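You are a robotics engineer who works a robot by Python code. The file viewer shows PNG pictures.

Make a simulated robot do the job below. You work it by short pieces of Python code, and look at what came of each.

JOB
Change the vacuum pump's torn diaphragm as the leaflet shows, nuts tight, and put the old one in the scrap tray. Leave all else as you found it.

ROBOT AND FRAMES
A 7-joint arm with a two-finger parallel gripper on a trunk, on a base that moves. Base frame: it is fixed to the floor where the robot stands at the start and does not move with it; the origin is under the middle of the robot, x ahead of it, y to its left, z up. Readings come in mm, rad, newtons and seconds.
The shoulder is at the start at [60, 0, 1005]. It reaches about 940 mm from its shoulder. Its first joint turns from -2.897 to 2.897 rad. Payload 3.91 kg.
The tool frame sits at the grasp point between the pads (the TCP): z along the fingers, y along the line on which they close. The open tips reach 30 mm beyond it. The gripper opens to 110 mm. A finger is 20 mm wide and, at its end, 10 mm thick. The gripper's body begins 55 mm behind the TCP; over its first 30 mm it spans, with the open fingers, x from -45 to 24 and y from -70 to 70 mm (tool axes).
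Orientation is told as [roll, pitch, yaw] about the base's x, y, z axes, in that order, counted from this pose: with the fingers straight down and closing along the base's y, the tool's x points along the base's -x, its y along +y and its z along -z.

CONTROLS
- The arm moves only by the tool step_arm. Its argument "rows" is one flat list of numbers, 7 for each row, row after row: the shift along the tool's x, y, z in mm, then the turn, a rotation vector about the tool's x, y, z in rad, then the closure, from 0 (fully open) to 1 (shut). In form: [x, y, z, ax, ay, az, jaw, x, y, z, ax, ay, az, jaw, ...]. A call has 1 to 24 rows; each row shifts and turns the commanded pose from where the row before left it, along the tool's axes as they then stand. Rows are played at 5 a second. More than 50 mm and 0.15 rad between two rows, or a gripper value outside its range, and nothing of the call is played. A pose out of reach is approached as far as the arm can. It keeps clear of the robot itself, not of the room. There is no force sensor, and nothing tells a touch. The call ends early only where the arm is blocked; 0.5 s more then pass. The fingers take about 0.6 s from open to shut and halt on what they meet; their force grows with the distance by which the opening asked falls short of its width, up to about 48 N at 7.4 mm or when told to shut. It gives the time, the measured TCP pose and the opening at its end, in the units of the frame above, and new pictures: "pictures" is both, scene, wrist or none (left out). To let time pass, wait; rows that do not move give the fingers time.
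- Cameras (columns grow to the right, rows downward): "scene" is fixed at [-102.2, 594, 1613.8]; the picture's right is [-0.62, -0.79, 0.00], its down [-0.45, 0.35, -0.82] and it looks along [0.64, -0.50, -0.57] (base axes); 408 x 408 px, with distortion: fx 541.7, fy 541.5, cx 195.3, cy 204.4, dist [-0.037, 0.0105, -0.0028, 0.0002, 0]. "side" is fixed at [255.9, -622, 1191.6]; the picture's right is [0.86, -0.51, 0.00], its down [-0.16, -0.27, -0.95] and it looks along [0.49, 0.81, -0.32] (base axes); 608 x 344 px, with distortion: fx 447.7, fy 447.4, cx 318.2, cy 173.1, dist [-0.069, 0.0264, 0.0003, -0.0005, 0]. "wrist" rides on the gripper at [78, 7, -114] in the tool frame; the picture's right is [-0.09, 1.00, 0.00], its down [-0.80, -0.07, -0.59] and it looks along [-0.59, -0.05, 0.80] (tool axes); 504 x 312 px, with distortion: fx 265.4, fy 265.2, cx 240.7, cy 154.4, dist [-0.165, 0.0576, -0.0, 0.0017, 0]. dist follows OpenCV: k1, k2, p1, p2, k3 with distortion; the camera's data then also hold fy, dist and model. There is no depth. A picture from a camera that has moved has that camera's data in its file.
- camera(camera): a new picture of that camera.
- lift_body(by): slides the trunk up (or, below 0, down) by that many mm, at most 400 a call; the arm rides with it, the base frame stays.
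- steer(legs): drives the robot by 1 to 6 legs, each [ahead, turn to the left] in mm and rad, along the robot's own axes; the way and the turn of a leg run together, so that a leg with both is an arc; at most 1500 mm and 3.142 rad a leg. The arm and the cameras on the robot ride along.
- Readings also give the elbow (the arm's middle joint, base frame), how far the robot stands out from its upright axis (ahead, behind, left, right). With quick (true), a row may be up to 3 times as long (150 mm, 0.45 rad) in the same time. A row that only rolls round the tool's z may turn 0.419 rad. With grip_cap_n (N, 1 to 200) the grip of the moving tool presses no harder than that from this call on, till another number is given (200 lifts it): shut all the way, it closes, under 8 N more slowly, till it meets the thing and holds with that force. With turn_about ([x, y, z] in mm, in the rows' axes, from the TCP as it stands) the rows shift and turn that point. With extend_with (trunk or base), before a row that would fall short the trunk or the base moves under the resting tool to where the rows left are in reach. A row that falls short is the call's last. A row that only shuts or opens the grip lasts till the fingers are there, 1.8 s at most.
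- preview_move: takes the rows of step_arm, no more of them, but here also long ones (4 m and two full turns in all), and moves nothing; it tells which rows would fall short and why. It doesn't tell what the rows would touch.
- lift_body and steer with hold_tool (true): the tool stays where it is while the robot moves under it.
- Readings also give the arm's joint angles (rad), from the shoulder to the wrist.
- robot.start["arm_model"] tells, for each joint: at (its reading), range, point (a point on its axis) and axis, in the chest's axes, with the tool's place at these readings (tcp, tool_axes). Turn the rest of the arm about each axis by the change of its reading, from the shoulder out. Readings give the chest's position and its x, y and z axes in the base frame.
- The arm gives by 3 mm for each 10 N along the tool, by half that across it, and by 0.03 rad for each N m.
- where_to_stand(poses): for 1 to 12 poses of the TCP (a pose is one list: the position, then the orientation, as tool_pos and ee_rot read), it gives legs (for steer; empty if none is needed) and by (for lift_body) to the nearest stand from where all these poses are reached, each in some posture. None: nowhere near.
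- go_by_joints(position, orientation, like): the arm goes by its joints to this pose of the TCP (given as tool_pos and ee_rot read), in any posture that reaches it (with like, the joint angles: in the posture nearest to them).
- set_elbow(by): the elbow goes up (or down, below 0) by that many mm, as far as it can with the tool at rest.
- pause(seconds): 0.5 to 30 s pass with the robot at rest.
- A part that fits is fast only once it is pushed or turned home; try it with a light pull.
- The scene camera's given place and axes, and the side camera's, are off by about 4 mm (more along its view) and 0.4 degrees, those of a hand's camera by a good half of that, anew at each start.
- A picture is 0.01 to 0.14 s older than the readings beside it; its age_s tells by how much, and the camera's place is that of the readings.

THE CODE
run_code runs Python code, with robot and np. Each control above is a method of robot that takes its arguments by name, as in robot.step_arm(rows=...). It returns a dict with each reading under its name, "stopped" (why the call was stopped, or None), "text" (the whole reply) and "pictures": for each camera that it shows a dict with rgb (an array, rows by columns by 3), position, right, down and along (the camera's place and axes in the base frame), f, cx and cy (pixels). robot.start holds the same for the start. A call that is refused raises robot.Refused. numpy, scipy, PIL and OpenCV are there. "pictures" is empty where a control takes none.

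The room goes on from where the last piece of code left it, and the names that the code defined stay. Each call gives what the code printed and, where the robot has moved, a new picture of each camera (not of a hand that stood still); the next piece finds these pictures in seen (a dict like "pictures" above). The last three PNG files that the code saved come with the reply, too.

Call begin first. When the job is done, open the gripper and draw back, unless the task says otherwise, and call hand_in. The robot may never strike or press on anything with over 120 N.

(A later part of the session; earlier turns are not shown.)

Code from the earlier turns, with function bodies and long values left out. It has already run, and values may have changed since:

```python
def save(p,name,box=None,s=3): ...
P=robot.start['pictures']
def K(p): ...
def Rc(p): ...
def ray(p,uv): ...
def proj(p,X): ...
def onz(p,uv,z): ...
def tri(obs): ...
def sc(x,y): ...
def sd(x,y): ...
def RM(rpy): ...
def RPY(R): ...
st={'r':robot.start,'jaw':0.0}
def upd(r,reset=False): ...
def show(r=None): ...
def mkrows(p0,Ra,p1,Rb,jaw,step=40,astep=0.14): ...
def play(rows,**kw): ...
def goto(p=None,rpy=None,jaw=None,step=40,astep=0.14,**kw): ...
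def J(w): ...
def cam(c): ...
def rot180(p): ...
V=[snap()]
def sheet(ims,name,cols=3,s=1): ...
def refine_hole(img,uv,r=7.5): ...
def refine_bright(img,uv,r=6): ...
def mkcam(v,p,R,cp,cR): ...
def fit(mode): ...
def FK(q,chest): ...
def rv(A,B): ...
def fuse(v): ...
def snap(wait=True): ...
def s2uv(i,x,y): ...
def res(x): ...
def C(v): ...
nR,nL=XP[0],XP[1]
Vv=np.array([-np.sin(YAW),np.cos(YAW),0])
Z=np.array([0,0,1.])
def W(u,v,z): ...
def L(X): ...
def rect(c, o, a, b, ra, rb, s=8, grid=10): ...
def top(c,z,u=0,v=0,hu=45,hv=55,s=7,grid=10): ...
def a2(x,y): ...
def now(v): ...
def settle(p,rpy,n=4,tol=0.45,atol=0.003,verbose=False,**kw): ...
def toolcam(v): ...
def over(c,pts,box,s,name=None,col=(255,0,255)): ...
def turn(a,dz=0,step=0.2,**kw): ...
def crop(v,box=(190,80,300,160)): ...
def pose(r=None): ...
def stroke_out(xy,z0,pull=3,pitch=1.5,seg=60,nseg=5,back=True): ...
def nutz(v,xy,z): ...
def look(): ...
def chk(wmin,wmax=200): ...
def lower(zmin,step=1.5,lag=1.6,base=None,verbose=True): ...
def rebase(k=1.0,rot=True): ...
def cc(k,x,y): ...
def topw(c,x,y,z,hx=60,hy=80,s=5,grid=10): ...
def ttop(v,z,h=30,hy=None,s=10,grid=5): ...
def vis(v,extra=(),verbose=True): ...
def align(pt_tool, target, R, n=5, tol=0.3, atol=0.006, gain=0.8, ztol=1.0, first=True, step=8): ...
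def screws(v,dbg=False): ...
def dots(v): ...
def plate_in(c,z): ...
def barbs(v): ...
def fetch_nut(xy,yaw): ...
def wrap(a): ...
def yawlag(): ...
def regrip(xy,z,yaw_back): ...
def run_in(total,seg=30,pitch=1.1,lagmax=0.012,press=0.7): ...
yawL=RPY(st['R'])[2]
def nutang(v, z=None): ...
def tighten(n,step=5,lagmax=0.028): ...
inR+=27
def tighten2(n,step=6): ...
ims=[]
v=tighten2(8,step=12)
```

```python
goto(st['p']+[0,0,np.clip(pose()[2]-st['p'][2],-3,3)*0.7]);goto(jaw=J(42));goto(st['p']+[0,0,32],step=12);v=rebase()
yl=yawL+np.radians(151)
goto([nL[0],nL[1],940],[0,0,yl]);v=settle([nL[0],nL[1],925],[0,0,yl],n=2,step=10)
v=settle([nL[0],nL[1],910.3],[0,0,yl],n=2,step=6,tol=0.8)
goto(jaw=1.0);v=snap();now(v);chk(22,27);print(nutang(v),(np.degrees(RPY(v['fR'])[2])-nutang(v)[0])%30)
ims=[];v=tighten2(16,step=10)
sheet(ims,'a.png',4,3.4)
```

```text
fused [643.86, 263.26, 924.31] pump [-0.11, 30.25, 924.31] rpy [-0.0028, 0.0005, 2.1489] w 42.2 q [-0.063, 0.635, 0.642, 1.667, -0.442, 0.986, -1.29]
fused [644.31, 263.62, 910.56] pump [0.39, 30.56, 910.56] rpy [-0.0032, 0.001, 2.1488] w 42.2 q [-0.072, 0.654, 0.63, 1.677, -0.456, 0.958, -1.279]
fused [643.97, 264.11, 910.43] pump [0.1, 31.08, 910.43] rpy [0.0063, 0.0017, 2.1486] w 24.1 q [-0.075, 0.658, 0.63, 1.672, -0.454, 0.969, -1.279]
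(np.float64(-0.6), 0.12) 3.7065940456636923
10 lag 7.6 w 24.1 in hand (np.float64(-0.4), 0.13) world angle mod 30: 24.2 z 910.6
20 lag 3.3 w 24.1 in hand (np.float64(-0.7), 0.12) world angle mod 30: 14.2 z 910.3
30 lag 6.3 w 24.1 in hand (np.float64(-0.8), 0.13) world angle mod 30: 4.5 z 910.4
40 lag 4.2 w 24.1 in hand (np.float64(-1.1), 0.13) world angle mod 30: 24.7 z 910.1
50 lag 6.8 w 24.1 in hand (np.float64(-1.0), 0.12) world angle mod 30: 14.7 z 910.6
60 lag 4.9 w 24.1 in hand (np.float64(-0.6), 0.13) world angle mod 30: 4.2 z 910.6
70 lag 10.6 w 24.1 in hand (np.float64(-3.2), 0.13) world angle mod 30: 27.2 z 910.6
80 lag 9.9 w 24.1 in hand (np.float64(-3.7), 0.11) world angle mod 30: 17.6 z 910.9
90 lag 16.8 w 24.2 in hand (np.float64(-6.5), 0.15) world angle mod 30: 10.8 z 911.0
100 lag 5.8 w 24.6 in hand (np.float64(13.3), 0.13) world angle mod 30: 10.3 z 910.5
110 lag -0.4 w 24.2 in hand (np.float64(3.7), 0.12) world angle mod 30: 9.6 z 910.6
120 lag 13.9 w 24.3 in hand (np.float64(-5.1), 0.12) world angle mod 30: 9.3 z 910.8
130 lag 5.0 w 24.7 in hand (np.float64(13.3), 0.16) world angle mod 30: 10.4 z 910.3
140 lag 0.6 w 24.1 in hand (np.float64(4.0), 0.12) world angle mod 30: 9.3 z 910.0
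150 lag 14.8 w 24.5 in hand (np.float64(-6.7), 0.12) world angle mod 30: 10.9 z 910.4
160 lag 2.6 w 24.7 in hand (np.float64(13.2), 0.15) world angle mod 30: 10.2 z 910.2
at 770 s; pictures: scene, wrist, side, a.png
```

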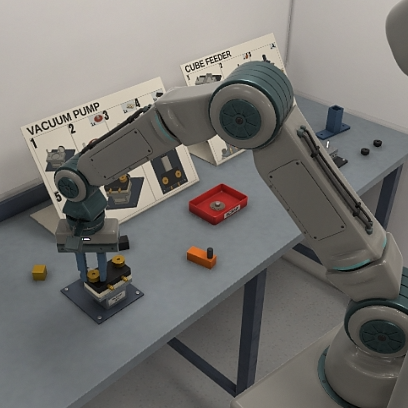

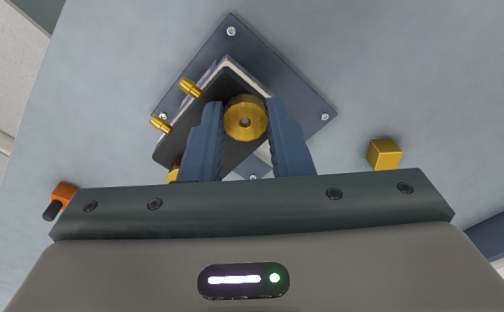

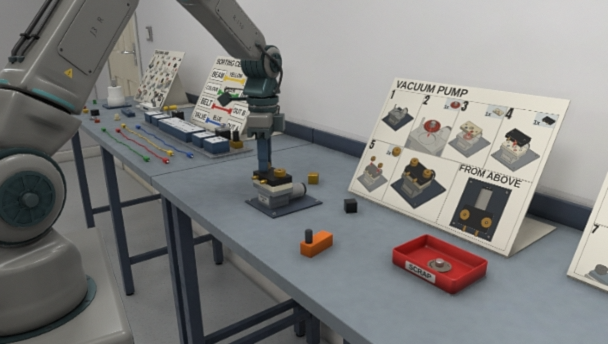

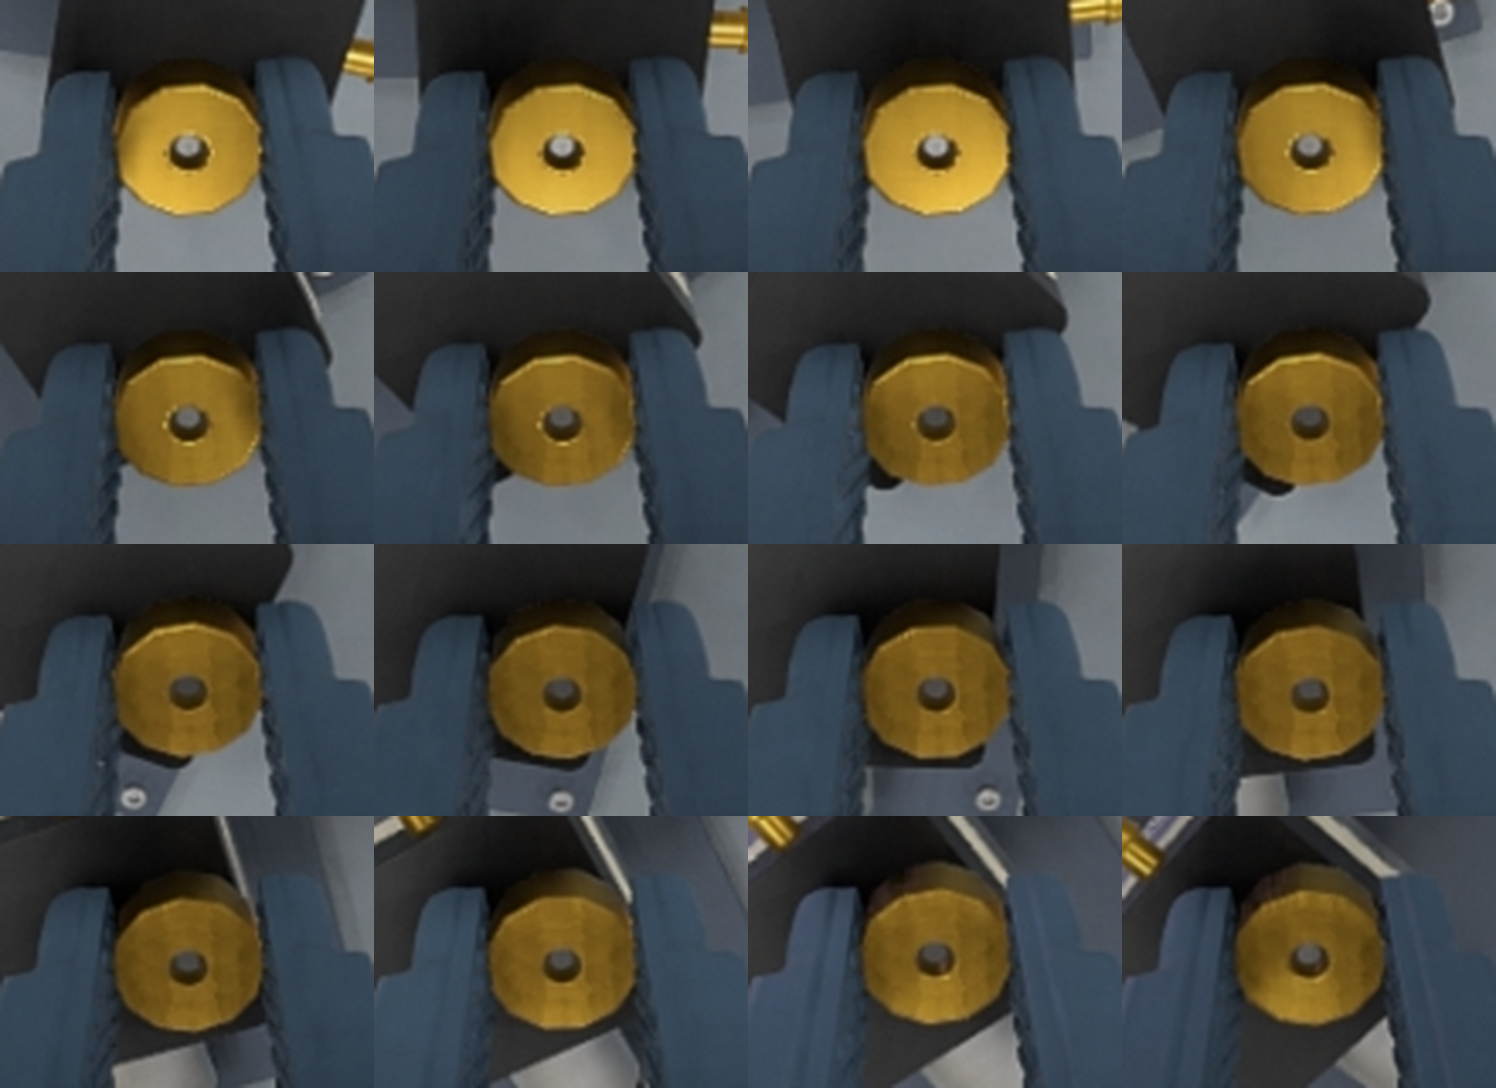

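```python
goto(st['p']+[0,0,np.clip(pose()[2]-st['p'][2],-3,3)*0.7]);goto(jaw=J(42));goto(st['p']+[0,0,32],step=12);v=rebase()
yl=np.radians(114.7)
goto([nR[0],nR[1],940],[0,0,yl]);v=settle([nR[0],nR[1],925],[0,0,yl],n=2,step=10)
v=settle([nR[0],nR[1],910.3],[0,0,yl],n=2,step=6,tol=0.8)
goto(jaw=1.0);v=snap();now(v);chk(22,27);print(nutang(v),(np.degrees(RPY(v['fR'])[2])-nutang(v)[0])%30)
ims=[];v=tighten2(9,step=7.5)
sheet(ims,'a.png',5,2.7)
```

```text
fused [652.07, 203.06, 925.08] pump [0.35, -30.5, 925.08] rpy [-0.0007, 0.0021, 1.9988] w 41.6 q [0.002, 0.564, 0.553, 1.744, -0.36, 0.935, -1.302]
fused [652.56, 202.8, 910.28] pump [0.8, -30.82, 910.28] rpy [0.0031, -0.0056, 2.007] w 41.6 q [0.0, 0.59, 0.548, 1.751, -0.368, 0.909, -1.306]
fused [651.65, 202.47, 910.33] pump [-0.14, -31.04, 910.33] rpy [0.0051, -0.0049, 2.0063] w 24.5 q [-0.002, 0.59, 0.546, 1.751, -0.368, 0.911, -1.304]
(np.float64(0.5), 0.12) 24.45359881813647
7.5 lag 11.5 w 24.3 in hand (np.float64(-5.9), 0.13) world angle mod 30: 23.8 z 910.4
15.0 lag 17.7 w 24.8 in hand (np.float64(-13.3), 0.13) world angle mod 30: 24.0 z 910.3
22.5 lag 3.3 w 24.7 in hand (np.float64(8.6), 0.14) world angle mod 30: 23.8 z 910.2
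30.0 lag 10.6 w 24.3 in hand (np.float64(1.8), 0.13) world angle mod 30: 23.5 z 910.2
37.5 lag 17.7 w 24.4 in hand (np.float64(-5.5), 0.13) world angle mod 30: 23.7 z 910.4
45.0 lag 16.3 w 24.7 in hand (np.float64(-13.5), 0.14) world angle mod 30: 24.2 z 910.3
52.5 lag 9.5 w 24.6 in hand (np.float64(9.4), 0.15) world angle mod 30: 23.3 z 910.6
60.0 lag 12.5 w 24.1 in hand (np.float64(2.0), 0.13) world angle mod 30: 23.4 z 910.6
67.5 lag 23.4 w 24.4 in hand (np.float64(-5.8), 0.14) world angle mod 30: 24.3 z 910.9
at 794 s; pictures: scene, wrist, side, a.png
```

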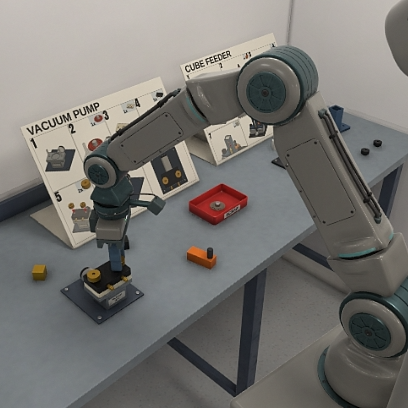

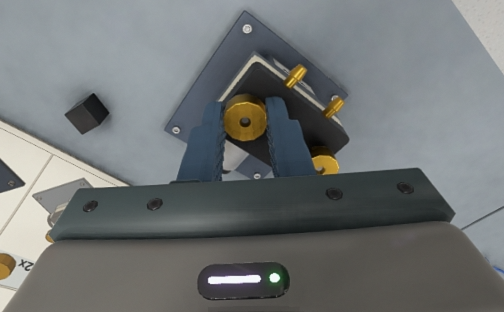

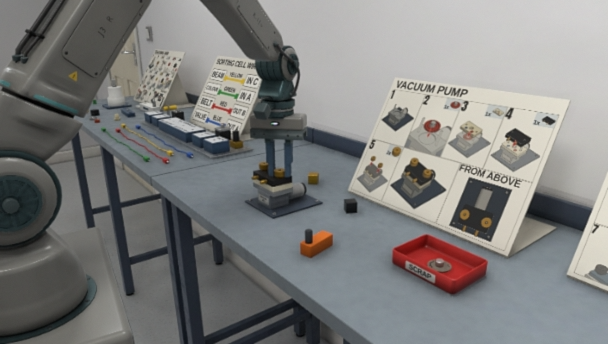

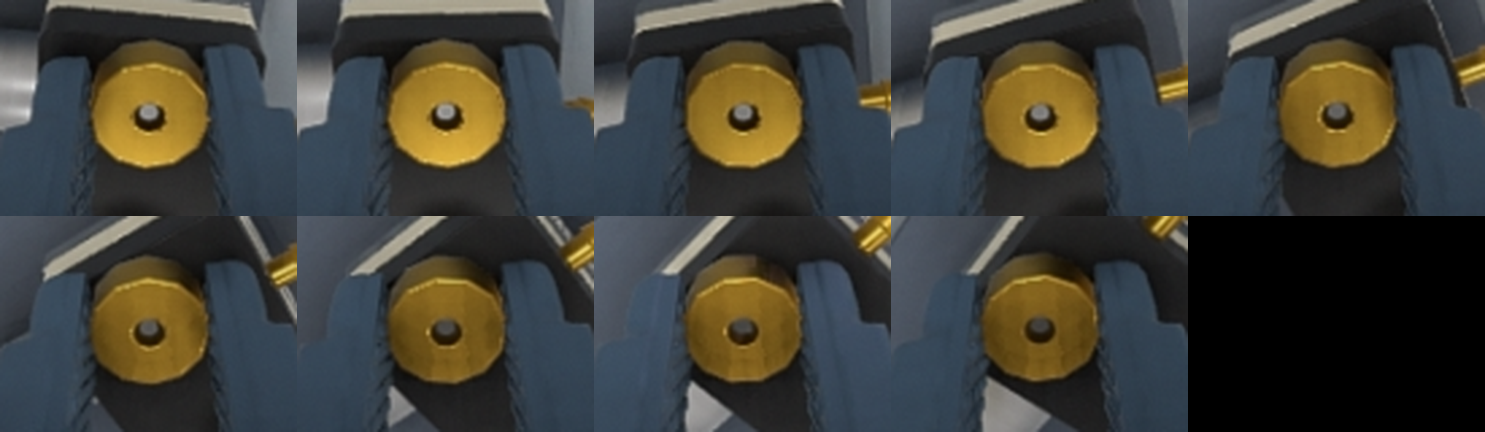

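```python
goto(jaw=J(44));goto(st['p']+[0,0,35],step=12);v=rebase()
goto([650,234,950],[0,0,0.13],jaw=0.0)
F=[]
for p,o in [([650,234,945],[0,0,0.13]),([680,236,940],[0,0,0.13]),([600,234,1000],[0,-0.3,0.13]),([615,232,925],[0,-0.55,0.13])]:
    goto(p,o);F.append(vis(snap(),verbose=False))
old=[vis(dict(V[i]),verbose=False) for i in (1,16,12,15)]
for nm,S_ in (('before',old),('after',F)):
    for X in (nR,nL):
        print(nm,tri([(C(t),refine_hole(t['rgb'],proj(C(t),X)[0],6)) for t in S_])[0])
sheet([rect(C(t),W(-26,0,0),Vv,Z,(55,-55),(920,825),7,0) for t in (old[3],F[3])]+[top(C(t),877.5,hu=47.5,grid=0) for t in (old[0],F[0])],'a.png',2)
goto([600,200,1000],[0,-0.2,0.1]);goto([527,-65,1000],[0,0,0]);show()
a=cam('scene');b=cam('side')
sheet([P['scene']['rgb'],a['rgb']],'b.png',2,1.9)
sheet([P['side']['rgb'],b['rgb']],'c.png',1,2)
```

```text
before [651.9 202.5 892.9]
before [643.9 263.9 893.1]
after [652.  202.5 892.3]
after [644.  264.1 892.3]
t 806.2 pos [526.9, -66.0, 1000.2] rot [0.002, 0.002, 0.002] w 110.2 stop None q [0.08, 0.035, -0.108, 2.178, 0.007, 0.93, -0.195] | cmd [ 527.  -65. 1000.] [-0.0, 0.0, -0.0]
at 806 s; pictures: scene, wrist, side, a.png, b.png, c.png
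```

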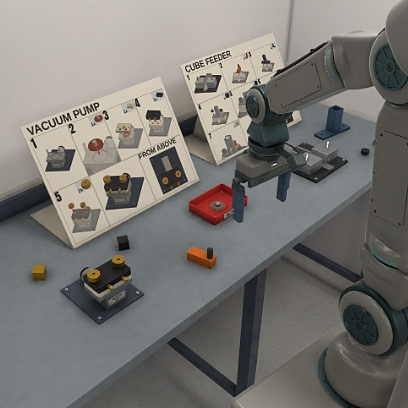

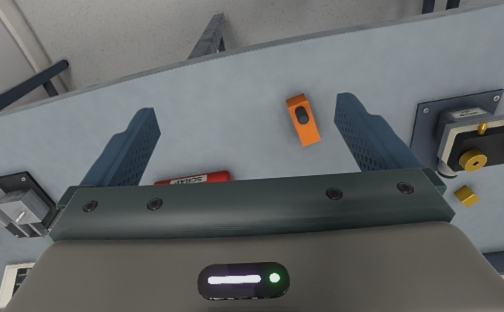

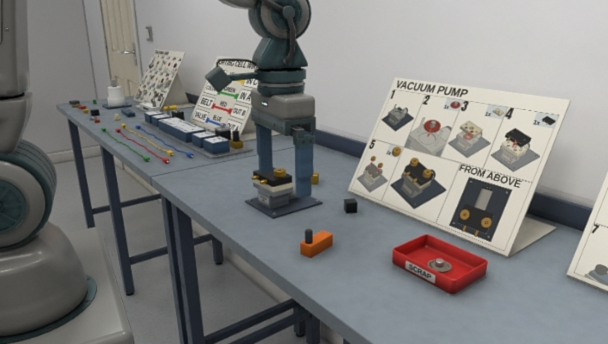

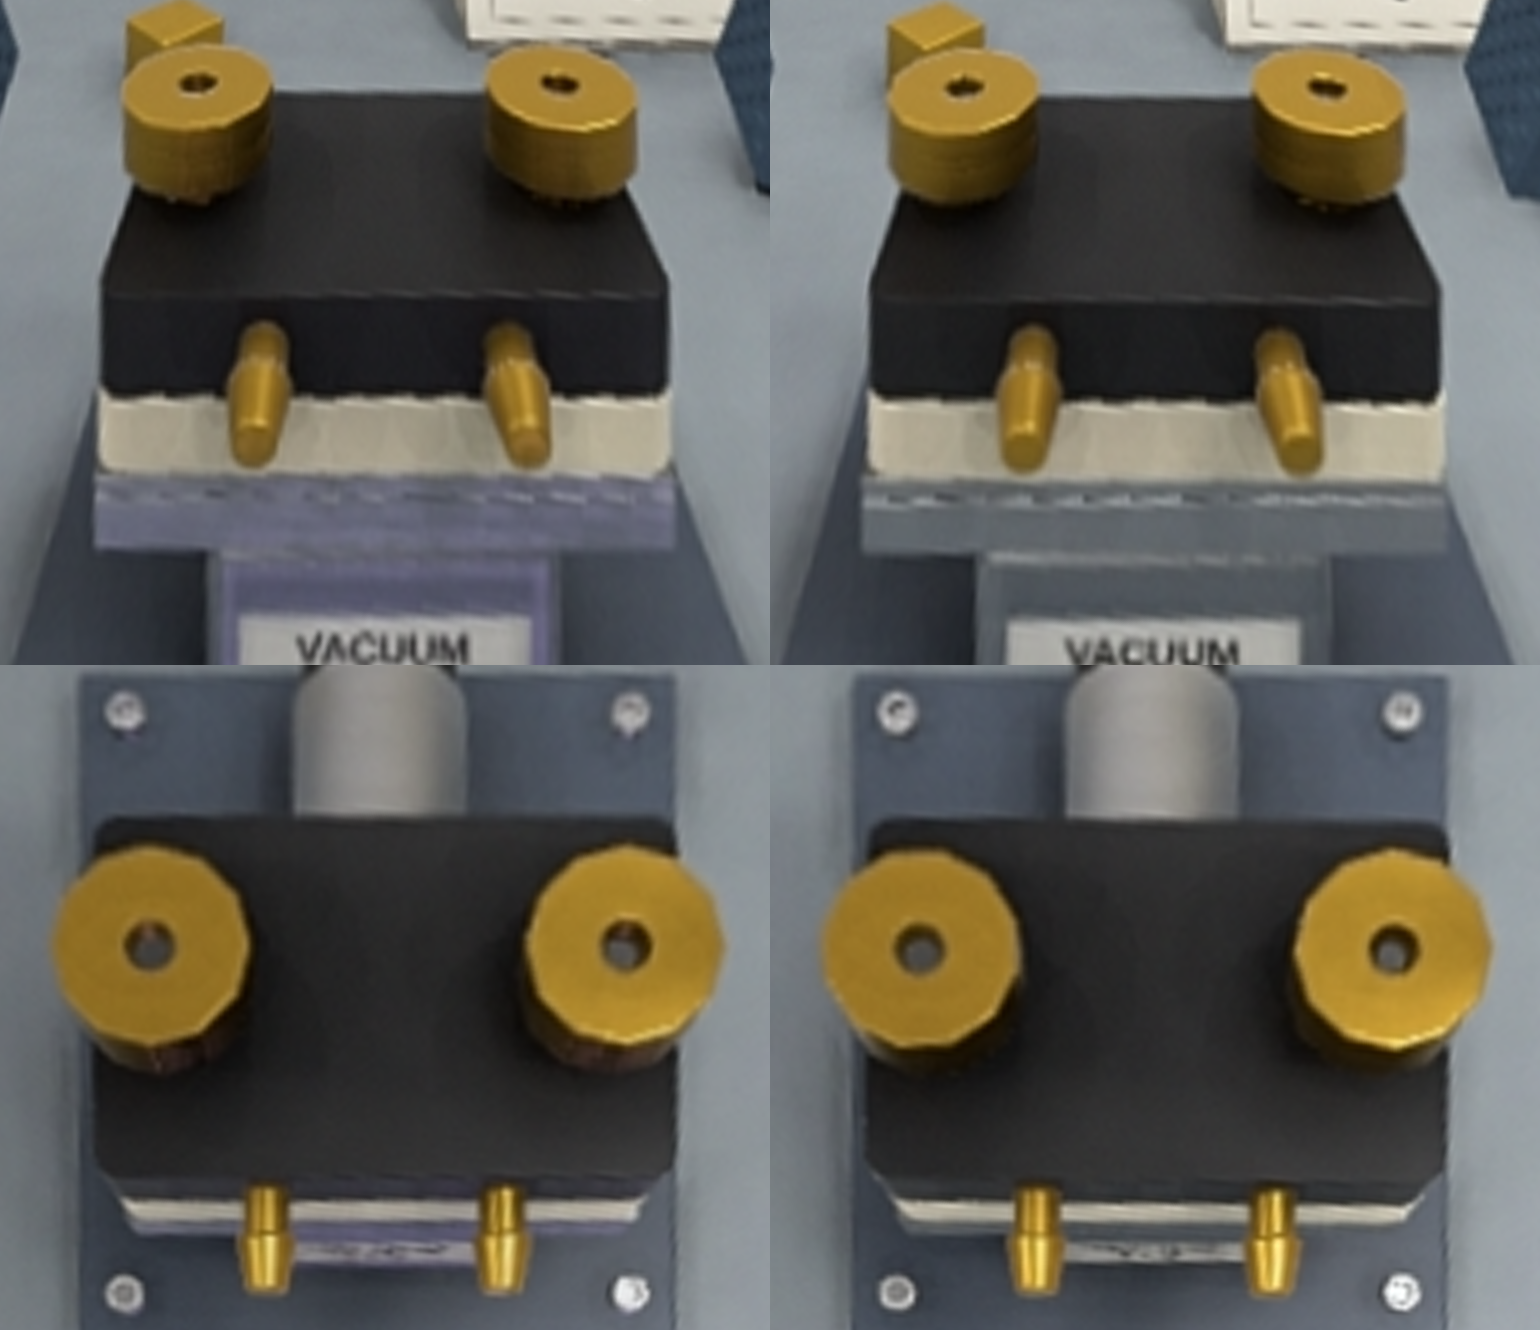

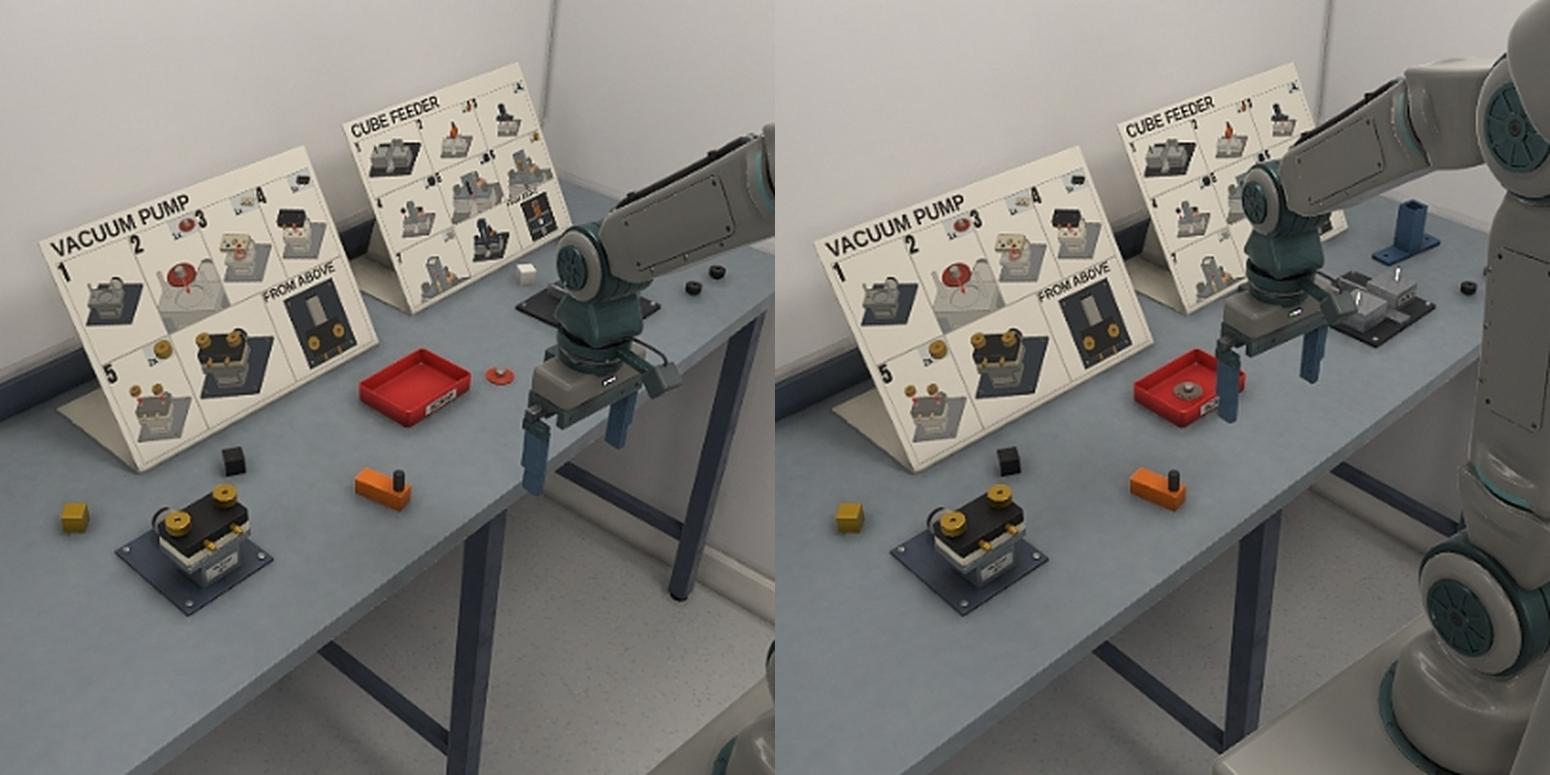

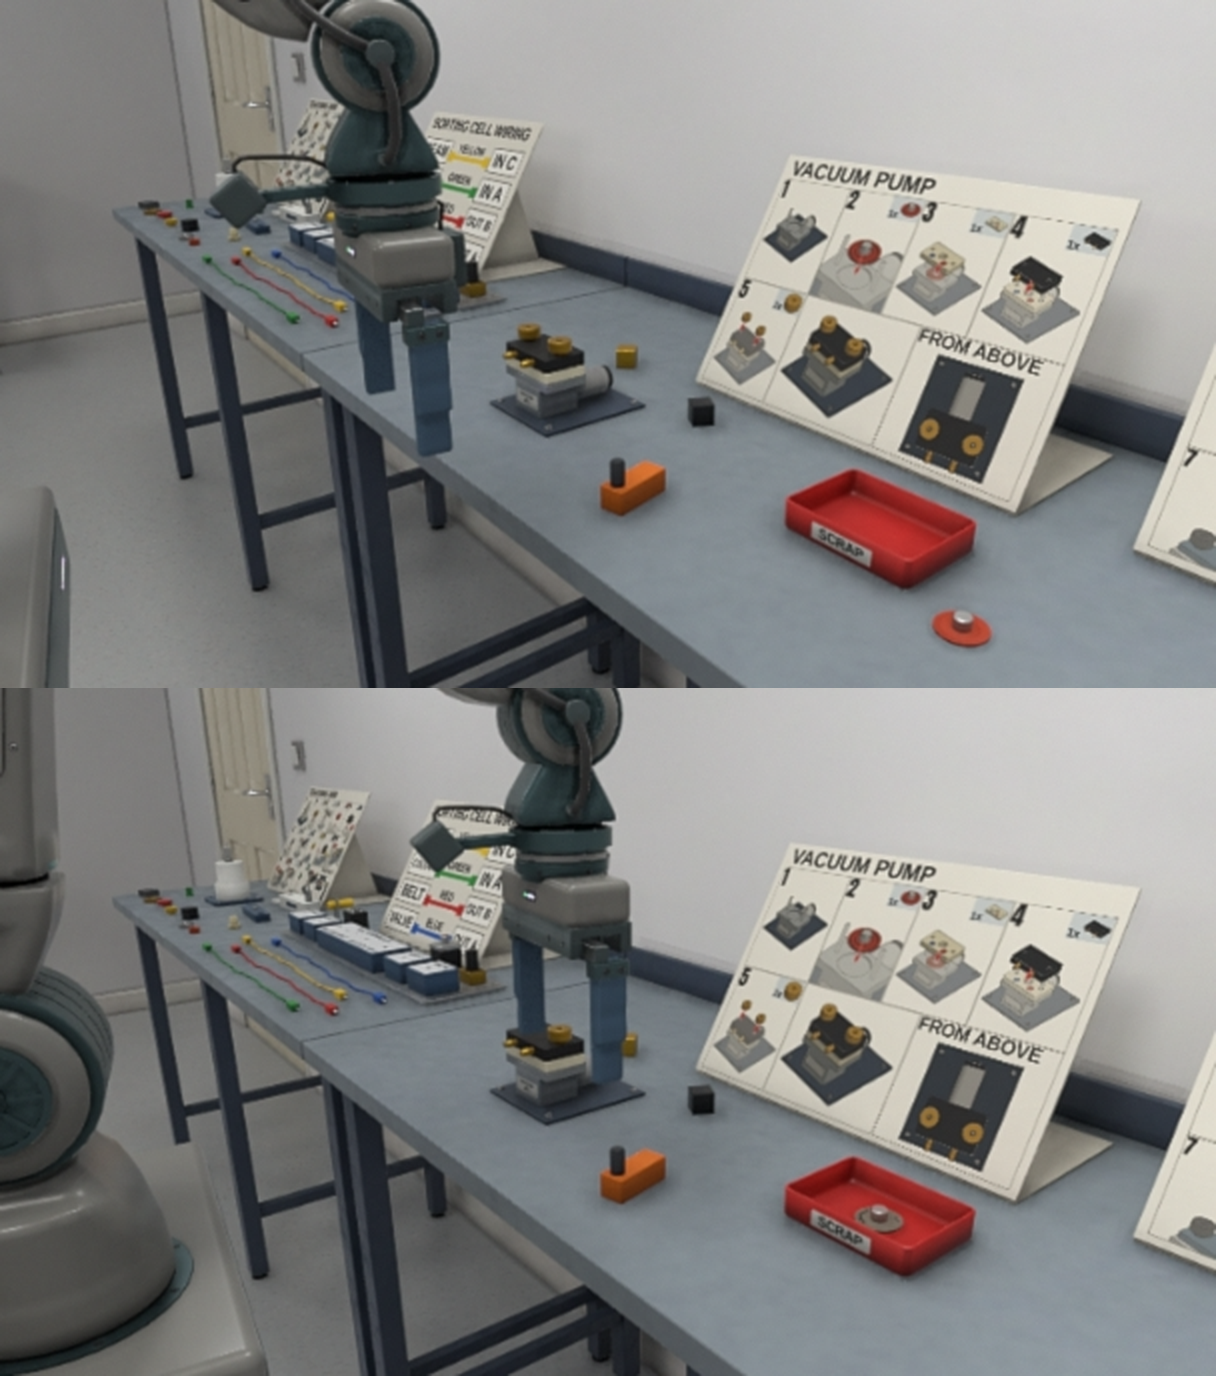

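Request:
hand_in()

```text
Handed in.
```

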